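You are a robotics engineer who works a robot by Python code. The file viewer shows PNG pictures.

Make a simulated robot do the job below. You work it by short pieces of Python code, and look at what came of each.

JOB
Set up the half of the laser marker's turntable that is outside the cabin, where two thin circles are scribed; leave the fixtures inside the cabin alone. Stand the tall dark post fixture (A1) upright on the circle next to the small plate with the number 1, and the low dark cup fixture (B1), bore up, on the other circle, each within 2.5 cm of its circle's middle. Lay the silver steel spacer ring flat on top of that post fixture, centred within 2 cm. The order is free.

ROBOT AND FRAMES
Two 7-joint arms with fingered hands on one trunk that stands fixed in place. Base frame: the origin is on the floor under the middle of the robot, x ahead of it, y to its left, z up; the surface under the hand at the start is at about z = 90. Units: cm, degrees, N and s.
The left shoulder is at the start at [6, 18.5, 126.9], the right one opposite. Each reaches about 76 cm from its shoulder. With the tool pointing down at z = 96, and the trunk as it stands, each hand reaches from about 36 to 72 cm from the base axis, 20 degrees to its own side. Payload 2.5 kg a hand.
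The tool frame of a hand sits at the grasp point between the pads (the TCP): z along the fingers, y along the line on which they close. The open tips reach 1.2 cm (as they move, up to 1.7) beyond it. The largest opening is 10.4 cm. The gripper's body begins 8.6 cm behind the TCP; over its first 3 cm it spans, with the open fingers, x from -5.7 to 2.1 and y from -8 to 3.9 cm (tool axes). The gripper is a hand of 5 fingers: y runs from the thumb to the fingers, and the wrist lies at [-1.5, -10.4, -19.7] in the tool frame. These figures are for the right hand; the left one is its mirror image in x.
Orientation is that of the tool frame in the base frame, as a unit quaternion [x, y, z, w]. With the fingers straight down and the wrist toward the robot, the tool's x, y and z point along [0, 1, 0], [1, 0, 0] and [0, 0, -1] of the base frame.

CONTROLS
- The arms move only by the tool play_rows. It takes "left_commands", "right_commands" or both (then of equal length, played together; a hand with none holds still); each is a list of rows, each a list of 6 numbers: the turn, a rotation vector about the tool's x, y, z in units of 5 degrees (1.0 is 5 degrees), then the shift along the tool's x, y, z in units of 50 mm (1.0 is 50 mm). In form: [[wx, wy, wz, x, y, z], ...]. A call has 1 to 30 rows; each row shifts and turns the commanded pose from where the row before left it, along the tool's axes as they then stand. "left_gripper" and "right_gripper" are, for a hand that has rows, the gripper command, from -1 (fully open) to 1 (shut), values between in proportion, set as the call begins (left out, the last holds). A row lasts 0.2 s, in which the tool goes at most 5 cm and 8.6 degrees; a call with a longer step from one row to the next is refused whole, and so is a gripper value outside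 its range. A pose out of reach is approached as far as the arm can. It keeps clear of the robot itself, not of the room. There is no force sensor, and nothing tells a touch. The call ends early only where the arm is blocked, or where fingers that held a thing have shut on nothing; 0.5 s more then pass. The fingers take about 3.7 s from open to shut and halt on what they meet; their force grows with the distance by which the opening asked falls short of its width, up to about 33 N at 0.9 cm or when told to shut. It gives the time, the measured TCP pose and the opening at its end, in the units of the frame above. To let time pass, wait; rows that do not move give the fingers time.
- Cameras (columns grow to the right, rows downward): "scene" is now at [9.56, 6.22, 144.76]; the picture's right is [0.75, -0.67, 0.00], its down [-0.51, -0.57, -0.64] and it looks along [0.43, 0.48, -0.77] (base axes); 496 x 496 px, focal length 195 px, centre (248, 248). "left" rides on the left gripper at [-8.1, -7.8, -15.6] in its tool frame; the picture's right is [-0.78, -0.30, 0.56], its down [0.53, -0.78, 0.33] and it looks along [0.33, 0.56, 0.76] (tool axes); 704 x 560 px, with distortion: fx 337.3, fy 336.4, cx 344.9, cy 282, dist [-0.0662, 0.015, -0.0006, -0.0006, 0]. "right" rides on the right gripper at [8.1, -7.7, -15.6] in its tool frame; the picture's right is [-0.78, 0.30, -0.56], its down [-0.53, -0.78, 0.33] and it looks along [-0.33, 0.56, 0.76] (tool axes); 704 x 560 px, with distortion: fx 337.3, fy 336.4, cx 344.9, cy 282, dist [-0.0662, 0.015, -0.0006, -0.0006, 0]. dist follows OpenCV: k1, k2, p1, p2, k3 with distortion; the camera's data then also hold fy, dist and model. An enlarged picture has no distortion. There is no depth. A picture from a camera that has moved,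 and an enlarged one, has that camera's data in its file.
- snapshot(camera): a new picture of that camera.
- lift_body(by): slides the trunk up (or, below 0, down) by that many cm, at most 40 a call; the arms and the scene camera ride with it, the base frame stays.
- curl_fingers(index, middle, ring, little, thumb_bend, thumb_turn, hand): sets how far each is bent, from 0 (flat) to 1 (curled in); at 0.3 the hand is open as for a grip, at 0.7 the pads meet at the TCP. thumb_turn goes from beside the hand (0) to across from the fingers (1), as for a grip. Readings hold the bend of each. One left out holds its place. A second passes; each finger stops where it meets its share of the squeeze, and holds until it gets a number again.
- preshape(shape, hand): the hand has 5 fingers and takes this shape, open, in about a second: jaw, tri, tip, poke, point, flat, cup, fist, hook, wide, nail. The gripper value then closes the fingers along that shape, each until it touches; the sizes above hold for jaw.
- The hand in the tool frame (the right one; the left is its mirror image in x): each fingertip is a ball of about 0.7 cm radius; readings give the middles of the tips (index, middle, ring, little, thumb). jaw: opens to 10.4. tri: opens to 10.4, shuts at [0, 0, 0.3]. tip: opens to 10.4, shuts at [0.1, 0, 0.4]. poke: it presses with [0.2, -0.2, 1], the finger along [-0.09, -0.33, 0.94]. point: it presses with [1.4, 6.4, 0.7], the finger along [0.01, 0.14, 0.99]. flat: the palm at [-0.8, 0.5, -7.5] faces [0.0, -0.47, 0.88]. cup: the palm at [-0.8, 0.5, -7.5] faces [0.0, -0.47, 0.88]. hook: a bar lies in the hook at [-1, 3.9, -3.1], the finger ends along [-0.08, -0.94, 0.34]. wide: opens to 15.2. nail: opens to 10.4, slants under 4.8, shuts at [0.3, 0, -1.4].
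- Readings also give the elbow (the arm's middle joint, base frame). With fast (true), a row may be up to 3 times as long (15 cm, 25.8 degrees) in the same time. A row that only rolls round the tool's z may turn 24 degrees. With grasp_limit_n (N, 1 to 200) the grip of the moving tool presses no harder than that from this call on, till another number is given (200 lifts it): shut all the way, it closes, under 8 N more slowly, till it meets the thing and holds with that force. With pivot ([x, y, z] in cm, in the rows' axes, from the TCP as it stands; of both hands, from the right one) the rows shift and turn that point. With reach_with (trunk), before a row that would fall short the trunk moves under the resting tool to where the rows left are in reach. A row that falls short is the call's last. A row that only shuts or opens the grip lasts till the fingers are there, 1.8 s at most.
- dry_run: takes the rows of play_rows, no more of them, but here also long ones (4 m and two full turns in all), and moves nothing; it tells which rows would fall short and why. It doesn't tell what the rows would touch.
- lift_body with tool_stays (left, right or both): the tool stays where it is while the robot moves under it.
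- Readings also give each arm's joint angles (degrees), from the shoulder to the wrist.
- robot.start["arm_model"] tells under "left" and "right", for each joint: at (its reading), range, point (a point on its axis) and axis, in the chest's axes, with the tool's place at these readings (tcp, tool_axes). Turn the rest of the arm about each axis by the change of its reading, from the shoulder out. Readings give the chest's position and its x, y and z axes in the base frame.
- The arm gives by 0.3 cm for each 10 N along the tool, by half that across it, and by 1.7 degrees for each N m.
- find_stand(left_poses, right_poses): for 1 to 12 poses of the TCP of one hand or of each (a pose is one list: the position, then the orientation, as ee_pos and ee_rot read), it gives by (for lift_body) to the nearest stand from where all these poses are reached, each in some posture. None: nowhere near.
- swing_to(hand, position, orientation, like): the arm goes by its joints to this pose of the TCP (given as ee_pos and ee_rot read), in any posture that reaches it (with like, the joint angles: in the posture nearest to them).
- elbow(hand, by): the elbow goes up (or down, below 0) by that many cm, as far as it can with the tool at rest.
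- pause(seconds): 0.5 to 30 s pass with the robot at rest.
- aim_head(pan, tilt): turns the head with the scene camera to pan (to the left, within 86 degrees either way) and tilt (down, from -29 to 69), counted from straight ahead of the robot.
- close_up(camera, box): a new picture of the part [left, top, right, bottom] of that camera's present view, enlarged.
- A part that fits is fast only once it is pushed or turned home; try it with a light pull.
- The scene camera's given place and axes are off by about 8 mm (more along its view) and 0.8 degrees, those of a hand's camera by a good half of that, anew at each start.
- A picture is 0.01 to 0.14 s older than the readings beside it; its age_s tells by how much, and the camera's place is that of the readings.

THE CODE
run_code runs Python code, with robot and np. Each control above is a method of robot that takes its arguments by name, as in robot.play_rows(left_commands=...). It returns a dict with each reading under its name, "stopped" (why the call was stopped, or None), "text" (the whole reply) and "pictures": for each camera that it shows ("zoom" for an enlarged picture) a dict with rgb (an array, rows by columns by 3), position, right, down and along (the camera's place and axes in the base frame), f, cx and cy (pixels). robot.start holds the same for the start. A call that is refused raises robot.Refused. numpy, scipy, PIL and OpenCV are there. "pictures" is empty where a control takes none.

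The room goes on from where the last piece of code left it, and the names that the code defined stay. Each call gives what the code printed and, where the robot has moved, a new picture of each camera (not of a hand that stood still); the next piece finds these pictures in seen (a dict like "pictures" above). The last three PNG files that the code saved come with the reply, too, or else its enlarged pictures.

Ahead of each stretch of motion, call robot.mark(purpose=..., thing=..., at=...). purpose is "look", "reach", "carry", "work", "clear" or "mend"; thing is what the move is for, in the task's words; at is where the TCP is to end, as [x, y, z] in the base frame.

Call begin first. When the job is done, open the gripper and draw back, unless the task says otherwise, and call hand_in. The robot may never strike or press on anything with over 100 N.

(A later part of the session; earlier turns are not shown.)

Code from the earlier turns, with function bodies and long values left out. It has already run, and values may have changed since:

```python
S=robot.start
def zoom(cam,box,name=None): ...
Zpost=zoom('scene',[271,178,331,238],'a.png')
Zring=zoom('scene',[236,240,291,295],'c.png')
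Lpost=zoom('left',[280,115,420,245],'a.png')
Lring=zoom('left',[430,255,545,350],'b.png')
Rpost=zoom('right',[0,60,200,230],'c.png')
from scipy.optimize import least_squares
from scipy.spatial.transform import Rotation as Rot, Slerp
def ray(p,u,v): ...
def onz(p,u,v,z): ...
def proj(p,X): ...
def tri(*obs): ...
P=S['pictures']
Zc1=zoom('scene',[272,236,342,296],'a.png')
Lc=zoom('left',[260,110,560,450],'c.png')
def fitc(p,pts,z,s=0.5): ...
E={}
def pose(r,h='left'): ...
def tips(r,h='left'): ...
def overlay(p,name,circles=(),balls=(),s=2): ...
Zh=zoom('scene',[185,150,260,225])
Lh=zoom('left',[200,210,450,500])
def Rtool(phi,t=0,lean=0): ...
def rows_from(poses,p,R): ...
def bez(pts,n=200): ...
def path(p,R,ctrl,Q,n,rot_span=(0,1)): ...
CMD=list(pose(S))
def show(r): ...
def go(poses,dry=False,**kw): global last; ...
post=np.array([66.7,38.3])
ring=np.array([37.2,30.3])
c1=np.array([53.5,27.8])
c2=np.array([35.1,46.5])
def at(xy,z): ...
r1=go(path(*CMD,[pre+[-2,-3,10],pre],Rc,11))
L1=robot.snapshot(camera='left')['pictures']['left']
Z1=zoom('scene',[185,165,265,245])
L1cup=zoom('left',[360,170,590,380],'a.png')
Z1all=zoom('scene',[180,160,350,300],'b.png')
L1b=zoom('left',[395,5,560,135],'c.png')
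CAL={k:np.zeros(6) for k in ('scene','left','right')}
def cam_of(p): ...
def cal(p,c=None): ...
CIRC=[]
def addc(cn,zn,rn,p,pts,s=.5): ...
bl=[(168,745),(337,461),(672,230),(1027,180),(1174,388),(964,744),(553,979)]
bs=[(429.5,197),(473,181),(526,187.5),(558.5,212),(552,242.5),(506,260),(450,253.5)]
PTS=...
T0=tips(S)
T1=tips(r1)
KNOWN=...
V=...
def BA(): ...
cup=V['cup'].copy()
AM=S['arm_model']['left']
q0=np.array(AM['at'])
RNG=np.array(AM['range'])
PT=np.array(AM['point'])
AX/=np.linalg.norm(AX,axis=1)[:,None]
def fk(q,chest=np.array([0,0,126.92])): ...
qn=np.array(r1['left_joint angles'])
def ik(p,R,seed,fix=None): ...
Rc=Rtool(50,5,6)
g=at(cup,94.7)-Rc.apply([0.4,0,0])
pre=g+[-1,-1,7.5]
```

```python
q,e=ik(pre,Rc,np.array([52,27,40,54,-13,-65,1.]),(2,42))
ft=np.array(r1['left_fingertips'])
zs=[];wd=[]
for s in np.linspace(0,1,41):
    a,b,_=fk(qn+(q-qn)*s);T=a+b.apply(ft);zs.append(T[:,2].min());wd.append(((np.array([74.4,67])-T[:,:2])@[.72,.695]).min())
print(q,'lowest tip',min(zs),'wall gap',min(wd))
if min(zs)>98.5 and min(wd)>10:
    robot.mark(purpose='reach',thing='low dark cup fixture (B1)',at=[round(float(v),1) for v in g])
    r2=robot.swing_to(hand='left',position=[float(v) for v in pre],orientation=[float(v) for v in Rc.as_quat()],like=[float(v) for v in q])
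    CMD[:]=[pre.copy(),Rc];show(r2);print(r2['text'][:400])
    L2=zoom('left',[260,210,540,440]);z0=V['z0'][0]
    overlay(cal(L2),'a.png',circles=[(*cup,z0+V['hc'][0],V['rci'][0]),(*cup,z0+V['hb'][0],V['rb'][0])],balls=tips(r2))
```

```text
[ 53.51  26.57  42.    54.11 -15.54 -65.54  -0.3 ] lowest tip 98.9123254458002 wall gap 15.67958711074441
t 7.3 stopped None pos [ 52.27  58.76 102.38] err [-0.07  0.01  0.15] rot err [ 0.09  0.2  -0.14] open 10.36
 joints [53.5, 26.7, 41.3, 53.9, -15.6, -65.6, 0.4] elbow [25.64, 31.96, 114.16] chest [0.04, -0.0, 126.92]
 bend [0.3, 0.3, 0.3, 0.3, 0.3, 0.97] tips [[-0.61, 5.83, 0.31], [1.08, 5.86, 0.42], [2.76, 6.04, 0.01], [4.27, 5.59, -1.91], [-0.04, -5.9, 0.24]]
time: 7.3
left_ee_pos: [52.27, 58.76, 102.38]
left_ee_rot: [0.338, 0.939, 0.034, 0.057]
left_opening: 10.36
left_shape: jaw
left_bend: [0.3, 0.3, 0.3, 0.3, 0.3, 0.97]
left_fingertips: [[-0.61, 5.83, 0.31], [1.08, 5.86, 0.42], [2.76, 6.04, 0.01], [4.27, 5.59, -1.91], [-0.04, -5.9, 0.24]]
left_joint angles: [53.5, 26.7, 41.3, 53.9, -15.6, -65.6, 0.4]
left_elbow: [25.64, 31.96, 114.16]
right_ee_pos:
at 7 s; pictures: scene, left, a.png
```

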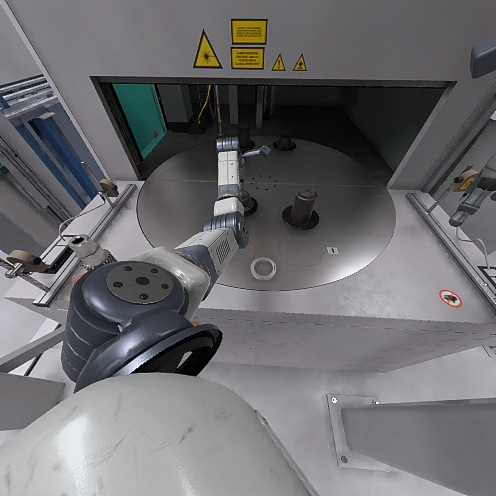

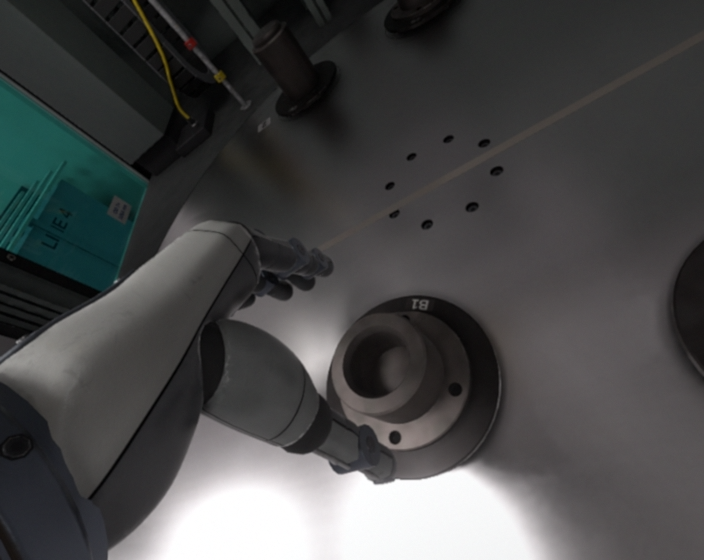

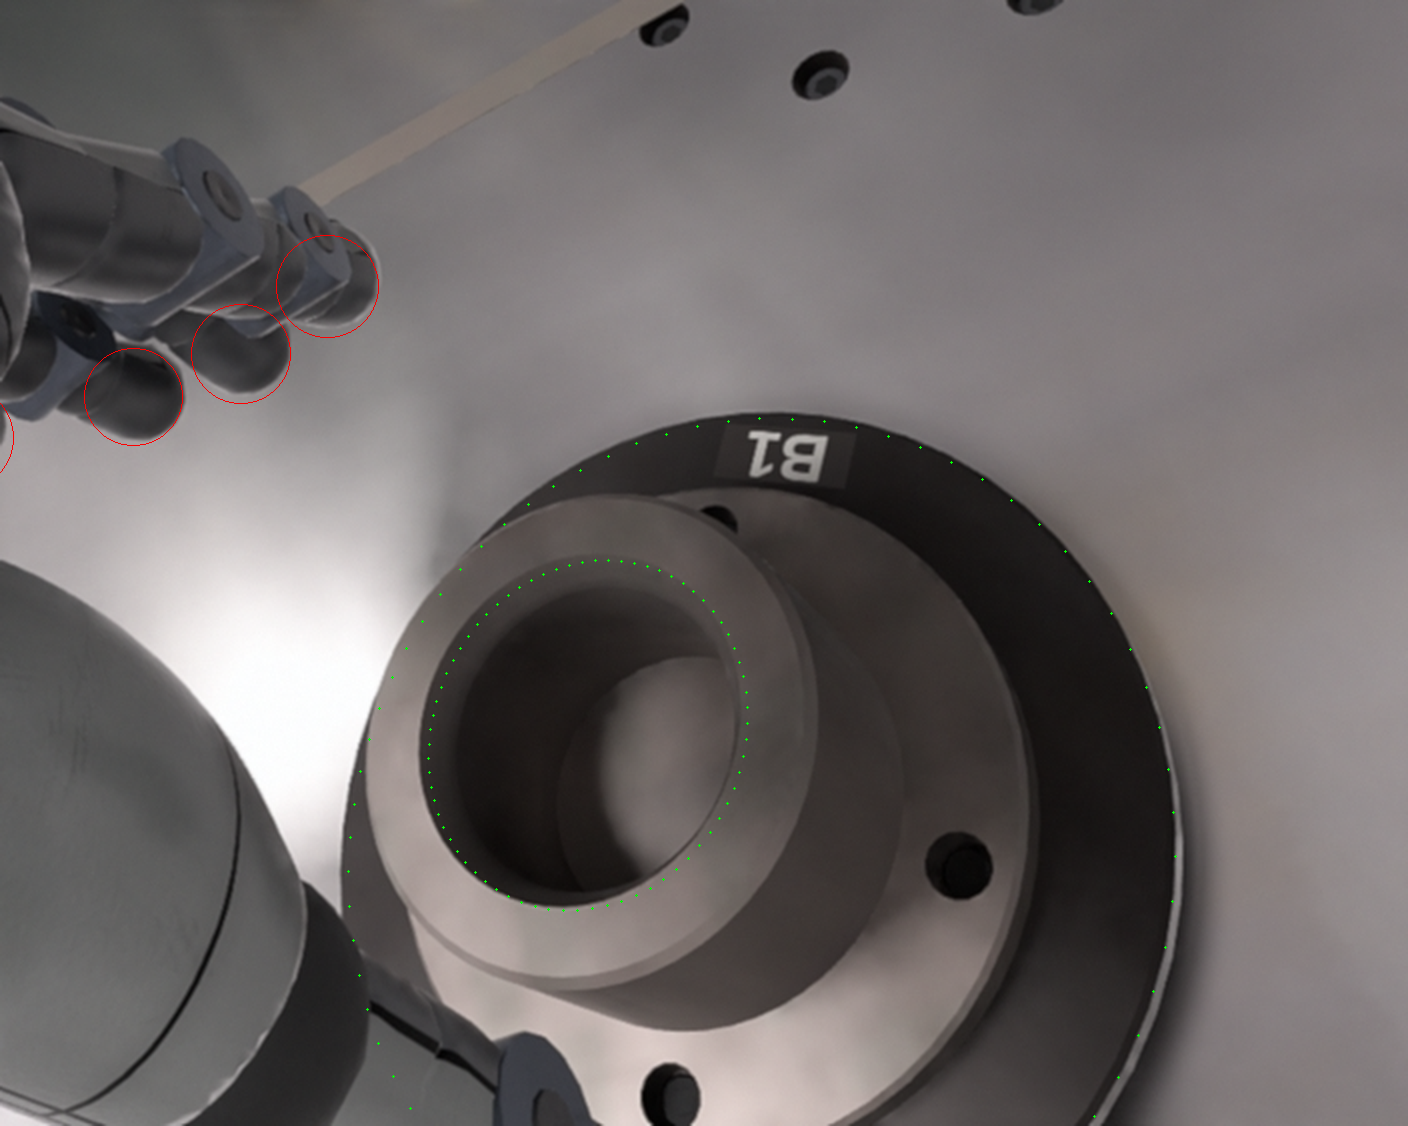

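```python
L2f=seen['left']
addc('cup','hc','rci',L2,[(420,755),(460,630),(600,553),(700,595),(739,710),(690,840),(560,906),(460,860)])
addc('cup','hb','rb',L2,[(343,860),(520,510),(640,437),(780,414),(950,458),(1100,598),(1174,850),(1135,1030)])
PTS+=[('b6',L2,820.5/2,75/2)]+[(f'b{i}',L2f,a,b) for i,(a,b) in enumerate([(390,186),(411.5,156.5),(448.5,139),(484.5,143),(497,171),(472.5,207)])]
BA();cup=V['cup'].copy()
g=at(cup,94.7)-Rc.apply([0.4,0,0]);print(g)
ps=path(*CMD,[g+[0,0,4],g],Rc,6);go(ps,dry=True)
go(ps)
r3=go([tuple(CMD)],left_gripper=1)
print(tips(r3)-at(cup,0))
```

```text
rms 0.36892893158211554
z0 [90.21] +- [0.17]
hr [0.99] +- [0.09]
hb [1.31] +- [0.1]
hp [13.09] +- [0.1]
hc [6.25] +- [0.11]
rc [7.78] +- [0.03]
ro [4.18] +- [0.04]
ri [3.14] +- [0.04]
rb [7.41] +- [0.03]
rp [3.93] +- [0.05]
rt [2.84] +- [0.04]
rci [2.66] +- [0.04]
c1 [53.65 27.96] +- [0.17 0.13]
c2 [35.38 46.42] +- [0.09 0.11]
ring [37.45 30.41] +- [0.13 0.11]
post [66.52 38.27] +- [0.18 0.15]
cup [53.04 60.1 ] +- [0.1  0.13]
scene [-0.52 -0.01  0.76  0.32  0.13 -0.11] +- [0.19 0.15 0.21 0.1  0.14 0.15]
left [ 0.08 -0.16  0.25  0.25  0.19 -0.26] +- [0.11 0.11 0.15 0.14 0.13 0.15]
right [ 0.08 -0.26 -0.22  0.23 -0.03 -0.06] +- [0.24 0.22 0.27 0.25 0.24 0.23]
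[53.34 59.84 94.73]
rows 6 max step 1.6528994257137366 0.0
every row is in reach
left fingertips at the last pose, as now bent (base frame): [[57.5, 63.9, 95.1], [56.3, 65.1, 94.9], [55.0, 66.2, 95.1], [53.4, 66.9, 96.8], [49.7, 55.3, 93.9]]
rows 6 max step 1.6528994257137366 0.0
t 8.9 stopped None pos [53.37 59.85 94.65] err [ 0.03  0.01 -0.08] rot err [ 0.09  0.2  -0.14] open 10.36
 joints [53.7, 30.9, 41.3, 32.5, -15.4, -47.2, 3.7] elbow [24.89, 33.48, 114.85] chest [0.04, -0.0, 126.93]
 bend [0.3, 0.3, 0.3, 0.3, 0.3, 0.97] tips [[-0.61, 5.83, 0.31], [1.08, 5.86, 0.42], [2.76, 6.04, 0.01], [4.27, 5.59, -1.91], [-0.04, -5.9, 0.24]]
rows 1 max step 0.0 0.0
t 11.0 stopped None pos [53.34 59.83 94.64] err [-0.   -0.01 -0.09] rot err [ 0.45  0.19 -0.15] open 5.94
 joints [53.8, 31.0, 41.3, 32.4, -15.4, -47.6, 3.7] elbow [24.66, 33.78, 114.89] chest [0.02, -0.02, 126.93]
 bend [0.44, 0.43, 0.48, 0.48, 0.5, 0.99] tips [[-0.63, 3.99, 0.38], [1.11, 4.16, 0.45], [2.85, 3.51, 0.0], [4.27, 3.81, -1.18], [-0.15, -4.0, 0.25]]
[[ 3.35  2.41 94.7 ]
 [ 2.14  3.65 94.5 ]
 [ 0.34  4.25 94.74]
 [-0.71  5.37 95.82]
 [-2.08 -3.44 94.02]]
at 11 s; pictures: scene, left
```

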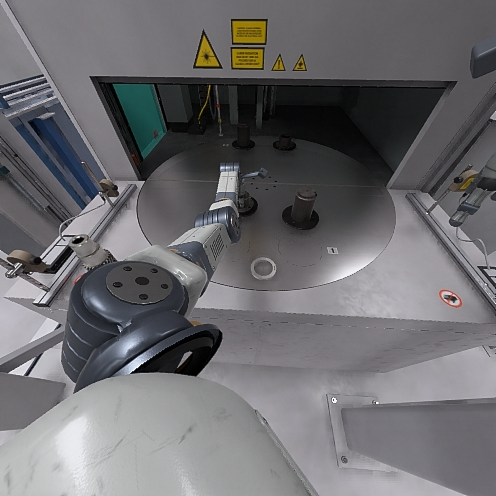

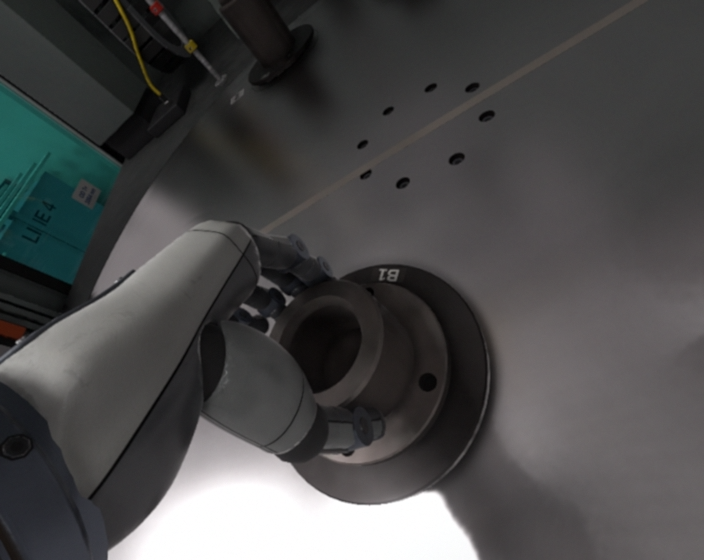

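```python
def sim(ps,q):
    out=[]
    for p,R in ps:
        q,e=ik(p,R,np.array(q,float));out.append(np.r_[q,fk(q)[2][3],e])
    return np.array(out)
cup_t=Rc.inv().apply(at(cup,V['z0'][0])-g)
Rc2=Rot.from_euler('z',-8,degrees=True)*Rc
c1,c2,ring,post=[V[k].copy() for k in ('c1','c2','ring','post')];z0=V['z0'][0]
d=at(c2,z0)-Rc2.apply(cup_t)
ps=path(*CMD,[g+[0,0,4],g+[0,0,4],d+[0,0,4.5],d+[0,0,2]],Rc2,14,(.15,.9))
o=sim(ps,r3['left_joint angles']);print(o[[0,4,8,-1]]);go(ps,dry=True)
if o[:,9].min()>101:
    robot.mark(purpose='carry',thing='low dark cup fixture (B1)',at=[round(float(v),1) for v in d])
    r4=go(ps)
    L4=zoom('left',[230,230,570,550]);p,R=pose(r4);b=p+R.apply(cup_t)
    overlay(cal(L4),'a.png',circles=[(*b[:2],b[2]+V['hc'][0],V['rci'][0]),(*b[:2],b[2]+V['hb'][0],V['rb'][0]),(*c2,z0,V['rc'][0])])
```

```text
[[ 53.52  30.44  41.47  35.24 -14.8  -49.38   2.81  25.07  33.32 114.68   0.  ]
 [ 40.39  20.67  45.95  70.39  -9.36 -69.03  -3.69  23.1   29.37 108.96   0.  ]
 [ 25.95  10.34  51.14 100.68  -2.37 -82.84 -10.23  18.63  24.87 103.83   0.  ]
 [ 14.96   0.91  55.58 118.08   3.4  -86.69 -14.1   14.05  20.58 101.15   0.  ]]
rows 14 max step 2.3515343278620517 1.0044703595724094
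every row is in reach
left fingertips at the last pose, as now bent (base frame): [[39.1, 48.4, 96.8], [38.1, 49.8, 96.7], [36.4, 50.6, 96.9], [35.4, 51.9, 97.9], [32.8, 43.4, 96.0]]
rows 14 max step 2.3515343278620517 1.0044703595724094
t 14.2 stopped None pos [35.63 45.98 96.64] err [-0.01 -0.14 -0.09] rot err [-0.2  -0.16 -0.06] open 5.76
 joints [0.0, 12.7, 45.0, 118.7, 12.8, -83.8, 5.6] elbow [7.16, 25.8, 100.7] chest [0.02, -0.0, 126.89]
 bend [0.44, 0.43, 0.48, 0.48, 0.51, 1.0] tips [[-0.68, 4.1, 0.46], [1.11, 4.16, 0.45], [2.85, 3.51, 0.0], [4.27, 3.81, -1.18], [0.07, -3.97, 0.28]]
at 14 s; pictures: scene, left, a.png
```

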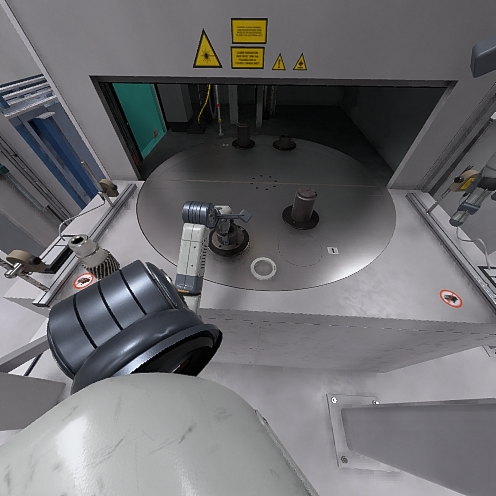

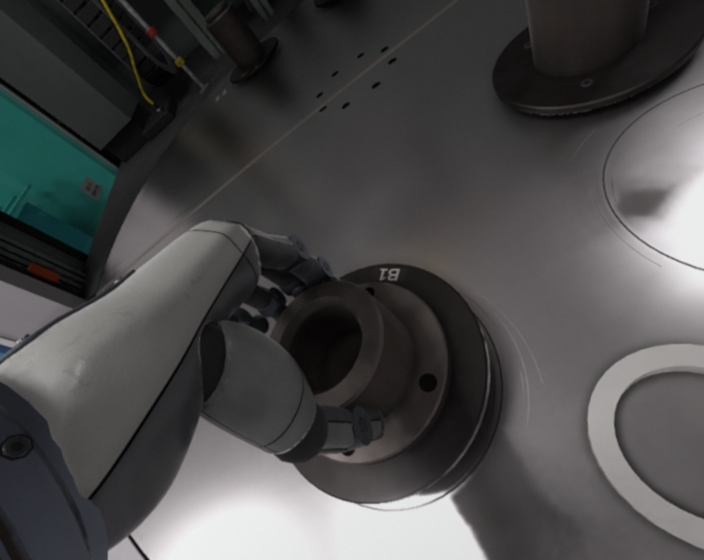

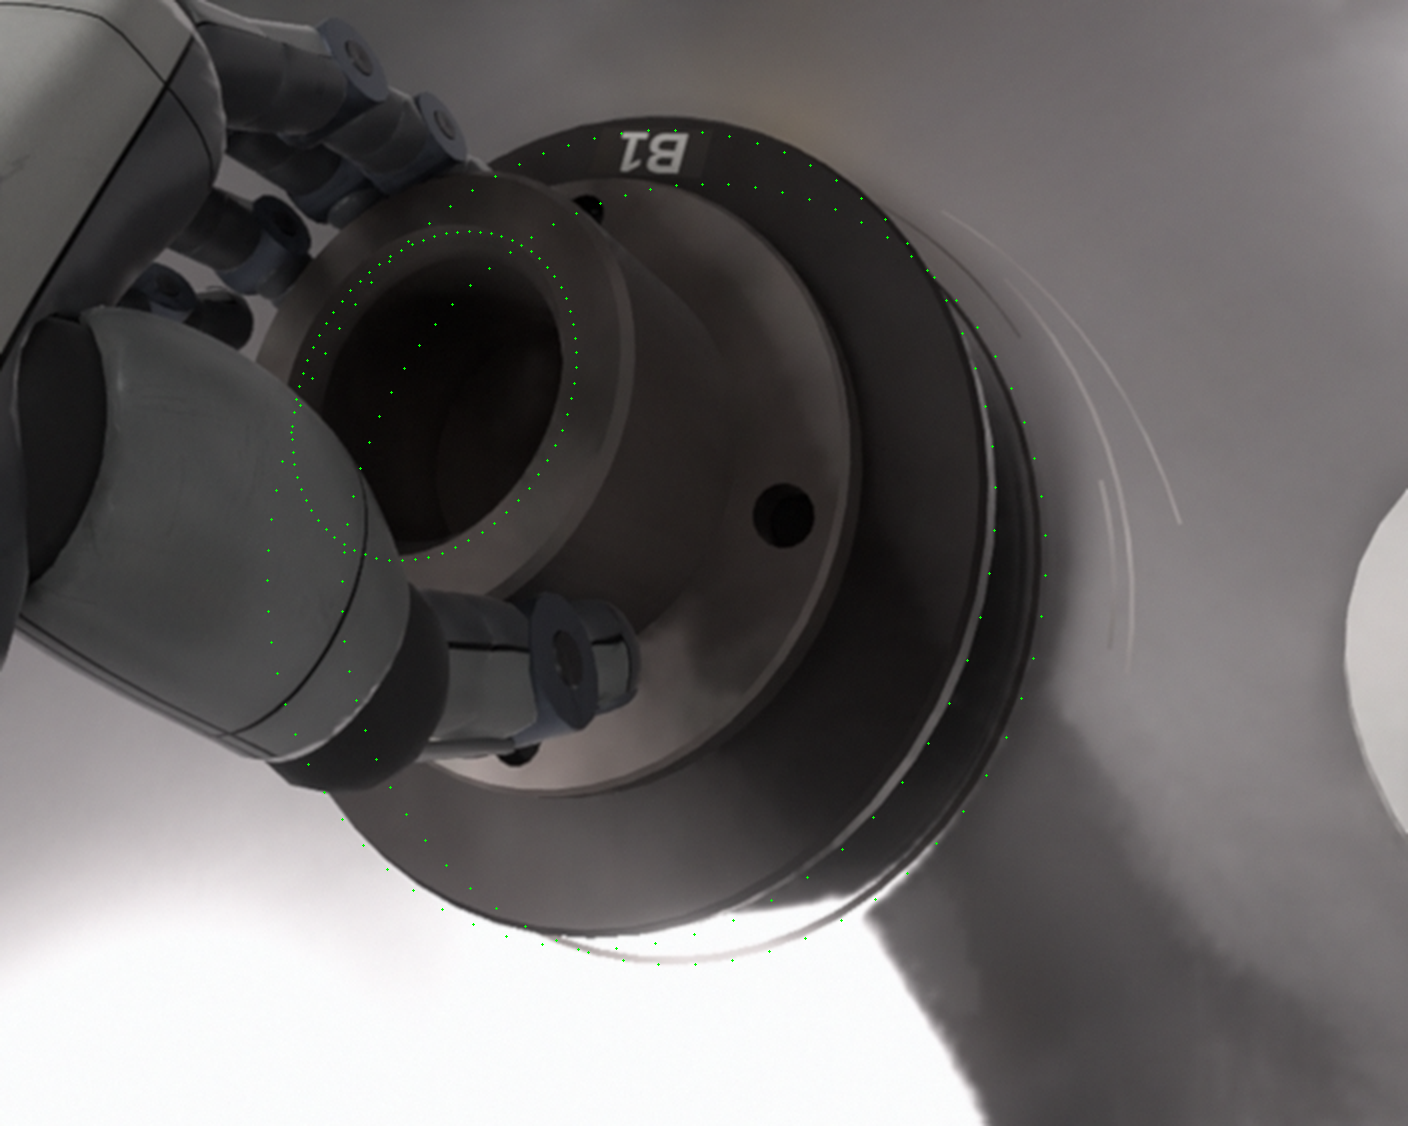

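```python
L4f=seen['left'];L4r=zoom('left',[560,330,704,560])
dd=d+[0,0.05,-0.05]
go(path(*CMD,[dd],Rc2,4))
robot.mark(purpose='clear',thing='low dark cup fixture (B1)',at=[round(float(v),1) for v in dd])
r5=go([tuple(CMD)],left_gripper=-1)
Rp=Rtool(45,13,3)
gp=at(post,100.2)-Rp.apply([0.4,0,0.3])+[0,0,-0.3];print(gp)
prep=gp+[0,0,7.3]
ps=path(*CMD,[dd+[0,0,12],dd+[0,0,16],prep+[-10,2,4],prep],Rp,14,(.2,.9))
for p,R in ps: 
    T=p+R.apply(ft);print(p,'tipz',T[:,2].min().round(1),'dcup',np.linalg.norm(T[:,:2]-c2,axis=1).min().round(1),'dpost',np.linalg.norm(T[:,:2]-post,axis=1).min().round(1))
go(ps+path(prep,Rp,[gp],Rp,5),dry=True)
```

```text
rows 4 max step 0.6376114428480584 6.385957446375966e-15
t 15.4 stopped None pos [35.61 46.14 94.77] err [-0.03 -0.03  0.09] rot err [ 0.11 -0.04 -0.11] open 5.8
 joints [-3.7, 13.8, 43.2, 115.9, 14.1, -78.7, 8.4] elbow [5.44, 26.22, 100.93] chest [0.06, -0.05, 126.97]
 bend [0.44, 0.43, 0.48, 0.48, 0.51, 1.0] tips [[-0.68, 4.1, 0.46], [1.11, 4.16, 0.45], [2.81, 3.68, -0.02], [4.27, 3.81, -1.18], [0.07, -3.97, 0.28]]
rows 1 max step 0.0 0.0
t 16.8 stopped None pos [35.73 46.13 94.66] err [ 0.09 -0.04 -0.02] rot err [-0.25 -0.01  0.06] open 9.77
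 joints [-3.8, 13.6, 43.2, 115.9, 14.1, -78.2, 8.2] elbow [5.62, 26.18, 100.79] chest [0.01, -0.08, 126.96]
 bend [0.31, 0.3, 0.3, 0.31, 0.34, 0.97] tips [[-0.66, 5.72, 0.29], [1.01, 5.9, 0.45], [2.76, 5.87, 0.02], [4.32, 5.73, -1.96], [0.02, -6.0, 0.26]]
[ 66.74  38.03 100.28]
[35.65 46.17 96.15] tipz 95.3 dcup 5.8 dpost 28.5
[35.69 46.16 98.35] tipz 97.5 dcup 5.8 dpost 28.5
[ 35.94  46.09 101.14] tipz 100.3 dcup 5.7 dpost 28.2
[ 36.89  45.81 104.25] tipz 103.4 dcup 5.4 dpost 27.2
[ 39.2   45.16 106.96] tipz 106.2 dcup 5.3 dpost 24.9
[ 42.57  44.21 108.62] tipz 107.9 dcup 7.0 dpost 21.5
[ 46.34  43.16 109.48] tipz 108.8 dcup 10.0 dpost 17.7
[ 50.2   42.11 109.84] tipz 109.2 dcup 13.6 dpost 13.9
[ 53.96  41.11 109.85] tipz 109.2 dcup 17.3 dpost 10.3
[ 57.48  40.2  109.61] tipz 109.0 dcup 20.8 dpost 7.2
[ 60.64  39.41 109.19] tipz 108.6 dcup 24.0 dpost 5.0
[ 63.31  38.77 108.64] tipz 108.1 dcup 26.7 dpost 4.4
[ 65.38  38.31 108.07] tipz 107.5 dcup 28.8 dpost 5.1
[ 66.74  38.03 107.58] tipz 107.1 dcup 30.1 dpost 5.9
rows 19 max step 4.010513635548732 1.1968440383131664
every row is in reach
left fingertips at the last pose, as now bent (base frame): [[71.3, 41.6, 100.5], [70.2, 42.9, 100.0], [69.0, 44.2, 100.0], [67.4, 45.3, 101.5], [62.6, 33.7, 99.9]]
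at 17 s; pictures: scene, left, 043_zoom.png
```

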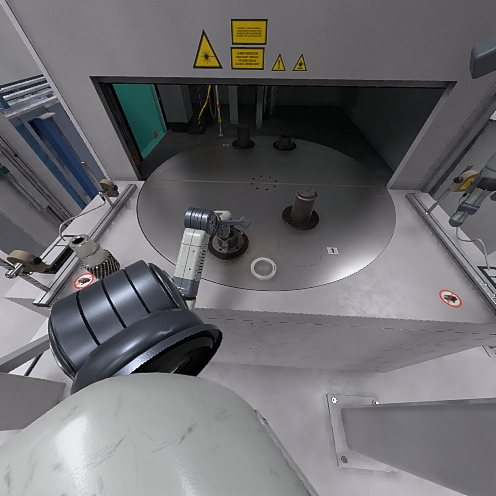

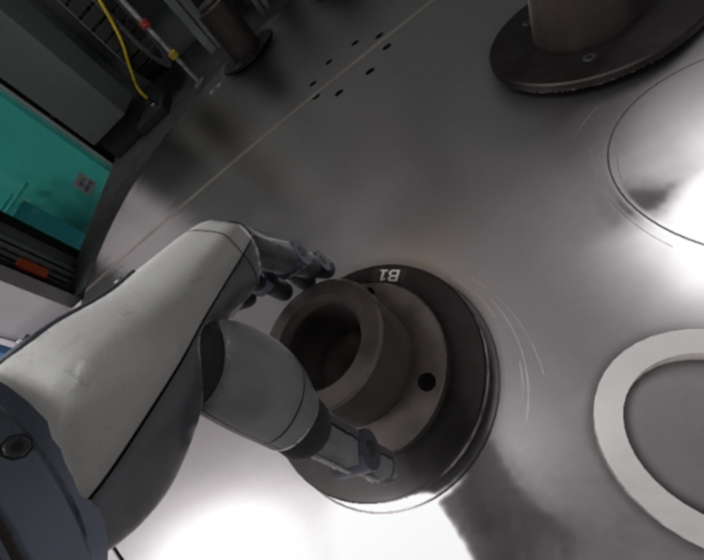

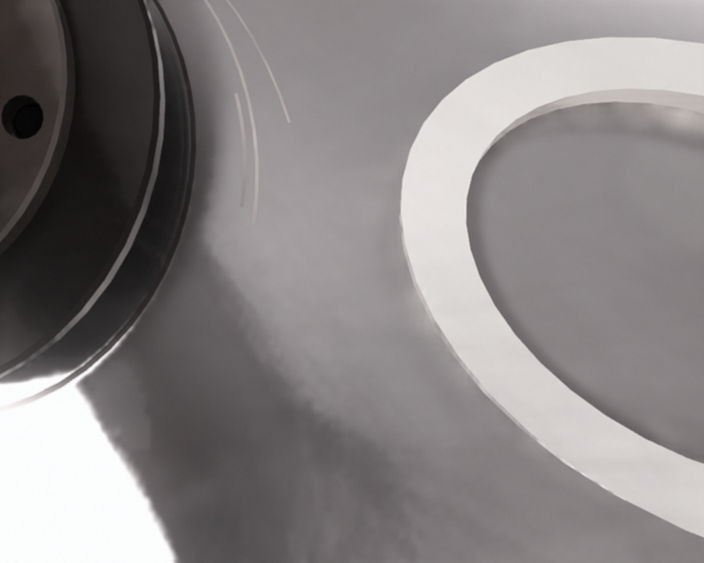

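```python
robot.mark(purpose='reach',thing='tall dark post fixture (A1)',at=[round(float(v),1) for v in gp])
r6=go(ps)
L6=zoom('left',[250,210,530,470])
overlay(cal(L6),'a.png',circles=[(*post,z0+V['hp'][0],V['rt'][0]),(*post,z0+V['hb'][0],V['rb'][0])],balls=tips(r6))
Z6=zoom('scene',[200,150,350,290],'b.png')
```

```text
rows 14 max step 4.010513635548732 1.1968440383131664
t 21.1 stopped None pos [ 66.81  38.06 107.54] err [ 0.07  0.03 -0.04] rot err [ 0.2  -0.02 -0.07] open 9.76
 joints [68.1, 18.2, 1.7, 40.4, -4.6, -69.1, 34.2] elbow [30.59, 26.74, 119.16] chest [0.01, -0.08, 126.96]
 bend [0.31, 0.3, 0.3, 0.31, 0.34, 0.97] tips [[-0.66, 5.72, 0.29], [1.01, 5.9, 0.45], [2.8, 6.0, 0.0], [4.32, 5.73, -1.96], [-0.02, -5.98, 0.07]]
at 23 s; pictures: scene, left, a.png, b.png
```

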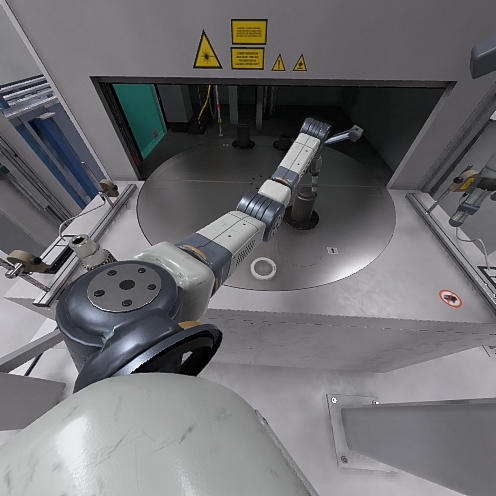

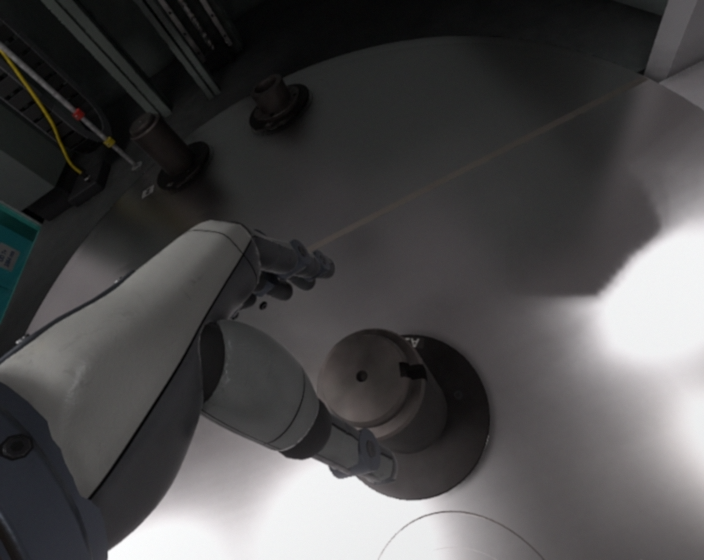

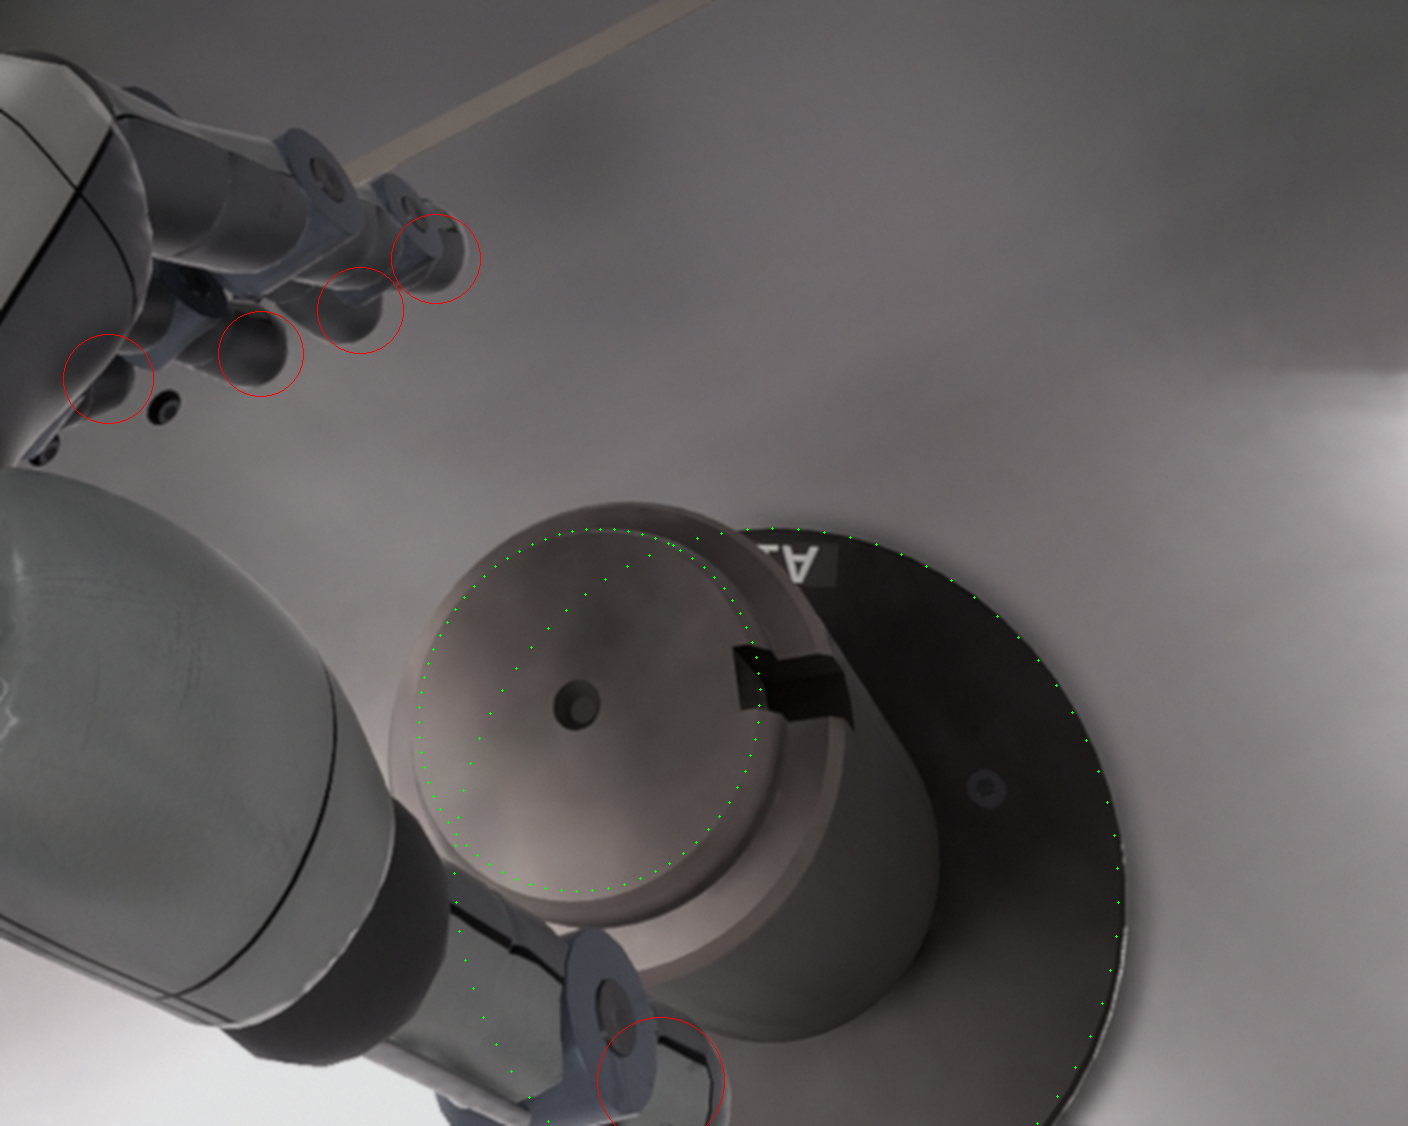

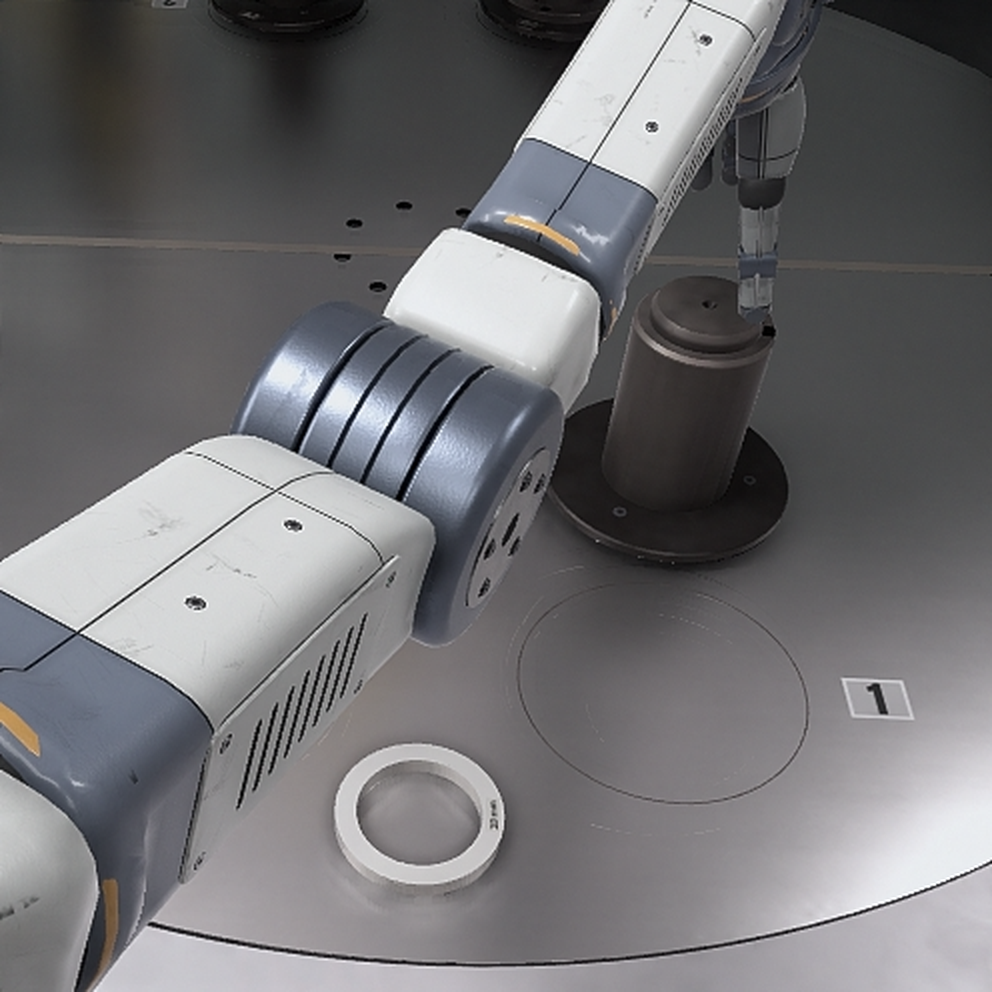

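```python
addc('post','hp','rt',L6,[(414,715),(450,610),(590,531),(700,572),(750,730),(700,840),(570,902),(460,850)])
addc('post','hb','rb',L6,[(790,530),(950,578),(1060,685),(1120,890),(1095,1040)])
addc('ring','hr','ro',L4r,[(401,210),(430,112),(520,54),(640,37),(450,345),(600,480)],1)
addc('ring','hr','ri',L4r,[(466,210),(490,140),(620,89),(500,315),(600,415)],1)
PTS+=[('sR',L6,986/2,789/2),('n',L6,741/2,710/2),('top',L6,577/2,705/2),('top',Zpost,601/2,213/2),('top',Lpost,412/2,300/2)]
BA();print(V['top'])
c1,c2,ring,post=[V[k].copy() for k in ('c1','c2','ring','post')];z0=V['z0'][0]
gp=at(post,99.9)-Rp.apply([0.4,0,0.3]);print(gp)
go(path(*CMD,[gp+[0,0,4],gp],Rp,6))
r7=go([tuple(CMD)],left_gripper=1)
T=tips(r7)-at(post,0);print(T,np.linalg.norm(T[:,:2],axis=1))
```

```text
rms 0.36824783298101155
z0 [90.25] +- [0.16]
hr [0.96] +- [0.09]
hb [1.35] +- [0.09]
hp [13.12] +- [0.1]
hc [6.27] +- [0.11]
rc [7.77] +- [0.03]
ro [4.19] +- [0.03]
ri [3.15] +- [0.03]
rb [7.4] +- [0.02]
rp [3.93] +- [0.05]
rt [2.85] +- [0.03]
rci [2.65] +- [0.04]
c1 [53.6  27.97] +- [0.13 0.11]
c2 [35.35 46.43] +- [0.09 0.1 ]
ring [37.42 30.46] +- [0.11 0.09]
post [66.42 38.24] +- [0.1 0.1]
cup [52.99 60.04] +- [0.08 0.11]
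scene [-0.6  -0.06  0.78  0.29  0.17 -0.07] +- [0.17 0.14 0.17 0.1  0.13 0.1 ]
left [ 0.11 -0.12  0.22  0.28  0.15 -0.19] +- [0.1  0.1  0.14 0.12 0.11 0.1 ]
right [ 0.07 -0.24 -0.26  0.22 -0.04 -0.08] +- [0.23 0.21 0.27 0.24 0.23 0.23]
[ 66.36  38.24 103.43]
[ 66.64  38.   100.28]
rows 6 max step 1.5683491745476235 4.47265502080807e-16
t 26.4 stopped None pos [ 66.51  38.05 100.34] err [-0.13  0.05  0.06] rot err [ 0.05 -0.08 -0.06] open 9.76
 joints [60.9, 17.8, 2.5, 37.3, -4.5, -59.2, 36.2] elbow [29.68, 26.92, 116.22] chest [0.01, -0.08, 126.96]
 bend [0.31, 0.3, 0.3, 0.31, 0.34, 0.97] tips [[-0.66, 5.72, 0.29], [1.01, 5.9, 0.45], [2.8, 6.0, 0.0], [4.32, 5.73, -1.96], [-0.02, -5.98, 0.07]]
rows 1 max step 0.0 0.0
t 28.7 stopped None pos [ 66.4   37.99 100.21] err [-0.24 -0.01 -0.07] rot err [ 0.38 -0.22  0.05] open 8.01
 joints [61.2, 17.8, 2.6, 37.1, -4.3, -59.4, 36.0] elbow [29.5, 26.79, 116.18] chest [-0.06, -0.02, 126.89]
 bend [0.35, 0.42, 0.42, 0.41, 0.44, 0.99] tips [[-0.58, 5.02, 0.57], [1.07, 4.32, 0.38], [2.7, 4.41, 0.04], [4.26, 4.57, -1.39], [0.0, -4.16, 0.36]]
[[  4.     2.86 100.01]
 [  2.34   3.52  99.79]
 [  1.21   4.75  99.75]
 [ -0.03   6.12 100.79]
 [ -2.87  -3.26  99.67]] [4.91 4.22 4.9  6.12 4.34]
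at 29 s; pictures: scene, left
```

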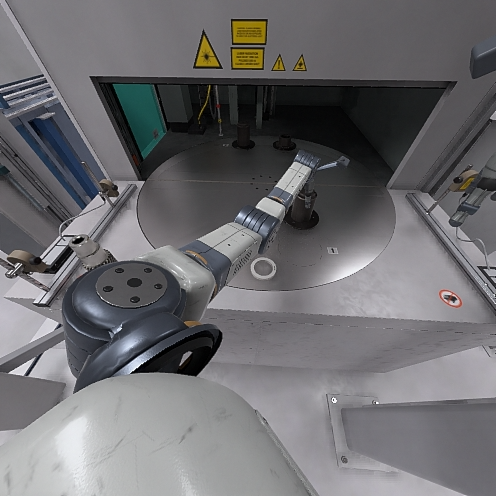

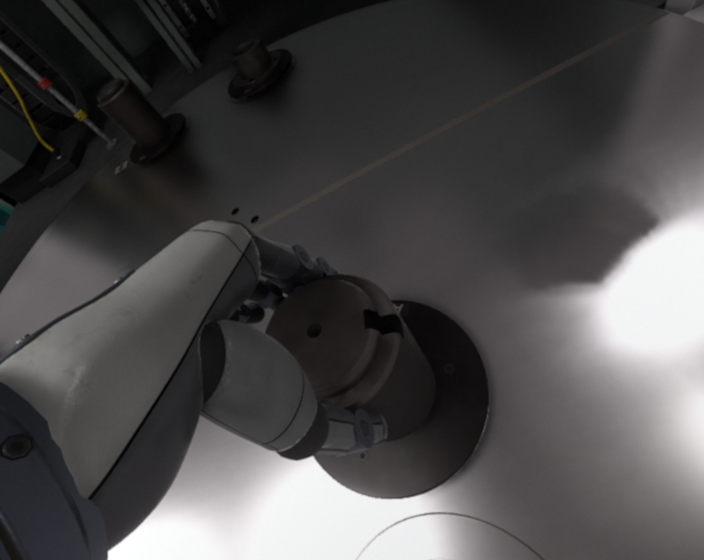

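```python
L7=seen['left']
p,R=pose(r7);post_t=R.inv().apply(at(post,z0)-p)
Rp2=Rot.from_euler('z',-8,degrees=True)*Rp
dp=at(c1,z0)-Rp2.apply(post_t);print(dp)
ps=path(*CMD,[gp+[0,0,3],gp+[0,0,3],dp+[0,0,3.3],dp+[0,0,1.6]],Rp2,13,(.2,.9));go(ps,dry=True)
robot.mark(purpose='carry',thing='tall dark post fixture (A1)',at=[round(float(v),1) for v in dp])
r8=go(ps)
L8=zoom('left',[230,230,570,550]);p,R=pose(r8);b=p+R.apply(post_t)
overlay(cal(L8),'a.png',circles=[(*b[:2],b[2]+V['hp'][0],V['rt'][0]),(*b[:2],b[2]+V['hb'][0],V['rb'][0]),(*c1,z0,V['rc'][0])])
Z8=zoom('scene',[250,190,350,290]);overlay(cal(Z8),'b.png',circles=[(*b[:2],b[2]+V['hp'][0],V['rt'][0]),(*b[:2],b[2]+V['hb'][0],V['rb'][0])])
```

```text
[ 53.51  27.66 100.21]
rows 13 max step 1.8930067278896725 1.1631445477599303
every row is in reach
left fingertips at the last pose, as now bent (base frame): [[57.9, 30.2, 101.8], [56.4, 31.1, 101.4], [55.4, 32.5, 101.5], [54.4, 34.0, 102.5], [50.3, 25.1, 101.2]]
rows 13 max step 1.8930067278896725 1.1631445477599303
t 31.0 stopped stopped in row 9 (left hand): the held thing left the tool; the commanded pose is now the measured one pos [ 59.09  32.   104.55] err [5.58 4.34 2.74] rot err [-2.96 -0.31 -2.61] open 1.21
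 joints [39.8, 15.3, 4.5, 85.8, -1.8, -84.3, 34.5] elbow [24.03, 25.49, 108.29] chest [-0.05, -0.0, 126.88]
 bend [0.63, 0.73, 0.52, 0.66, 0.79, 1.0] tips [[-0.43, 1.76, 0.35], [1.11, 0.09, -0.1], [2.7, 3.12, 0.0], [4.17, 1.54, -1.24], [-0.28, 1.3, -0.84]]
time: 31.0
left_ee_pos: [59.09, 32.0, 104.55]
left_ee_rot: [0.417, 0.9, -0.008, 0.126]
left_opening: 1.21
left_shape: jaw
left_bend: [0.63, 0.73, 0.52, 0.66, 0.79, 1.0]
left_fingertips: [[-0.43, 1.76, 0.35], [1.11, 0.09, -0.1], [2.7, 3.12, 0.0], [4.17, 1.54, -1.24], [-0.28, 1.3, -0.84]]
left_joint angles: [39.8, 15.3, 4.5, 85.8, -1.8, -84.3, 34.5]
left_elbow: [24.03, 25.49, 108.29]
right_ee_pos: [53.13, 2.44, 124.6]
right_ee_rot: [0.707, 0.708, 0.0, 0.0]
right_opening: 10.37
right_shape: jaw
right_bend: [0.3, 0.3, 0.3, 0.3, 0.3, 0.97]
right_fingertips: [[0.58, 5.79, 0.24], [-1.06, 5.83, 0.38], [-2.81, 5.84, 0.01], [-4.31, 5.71, -1.89], [-0.01, -5.9, 0.21]]
right_joint angles: [114.3, 10.2, -88.2, 72.9, -101.8, 86.0, -117.0]
right_elbow: [30.75, -21.12, 137.9]
left joints allow a turn about the tool's z of: [100.0, -80.0]
trunk travel left (down, up): [-66.5, 27.5]
chest position: [-0.05, -0.0, 126.88]
chest axes: [[1.0, 0.0, 0.0001], [0.0, 1.0, 0.0], [-0.0001, 0.0, 1.0]]
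head pan, tilt: [48.2, 50.3]
stopped in row 9 (left hand): the held thing left the tool; the commanded pose is now the measured one
at 32 s; pictures: scene, left, a.png, b.png
```

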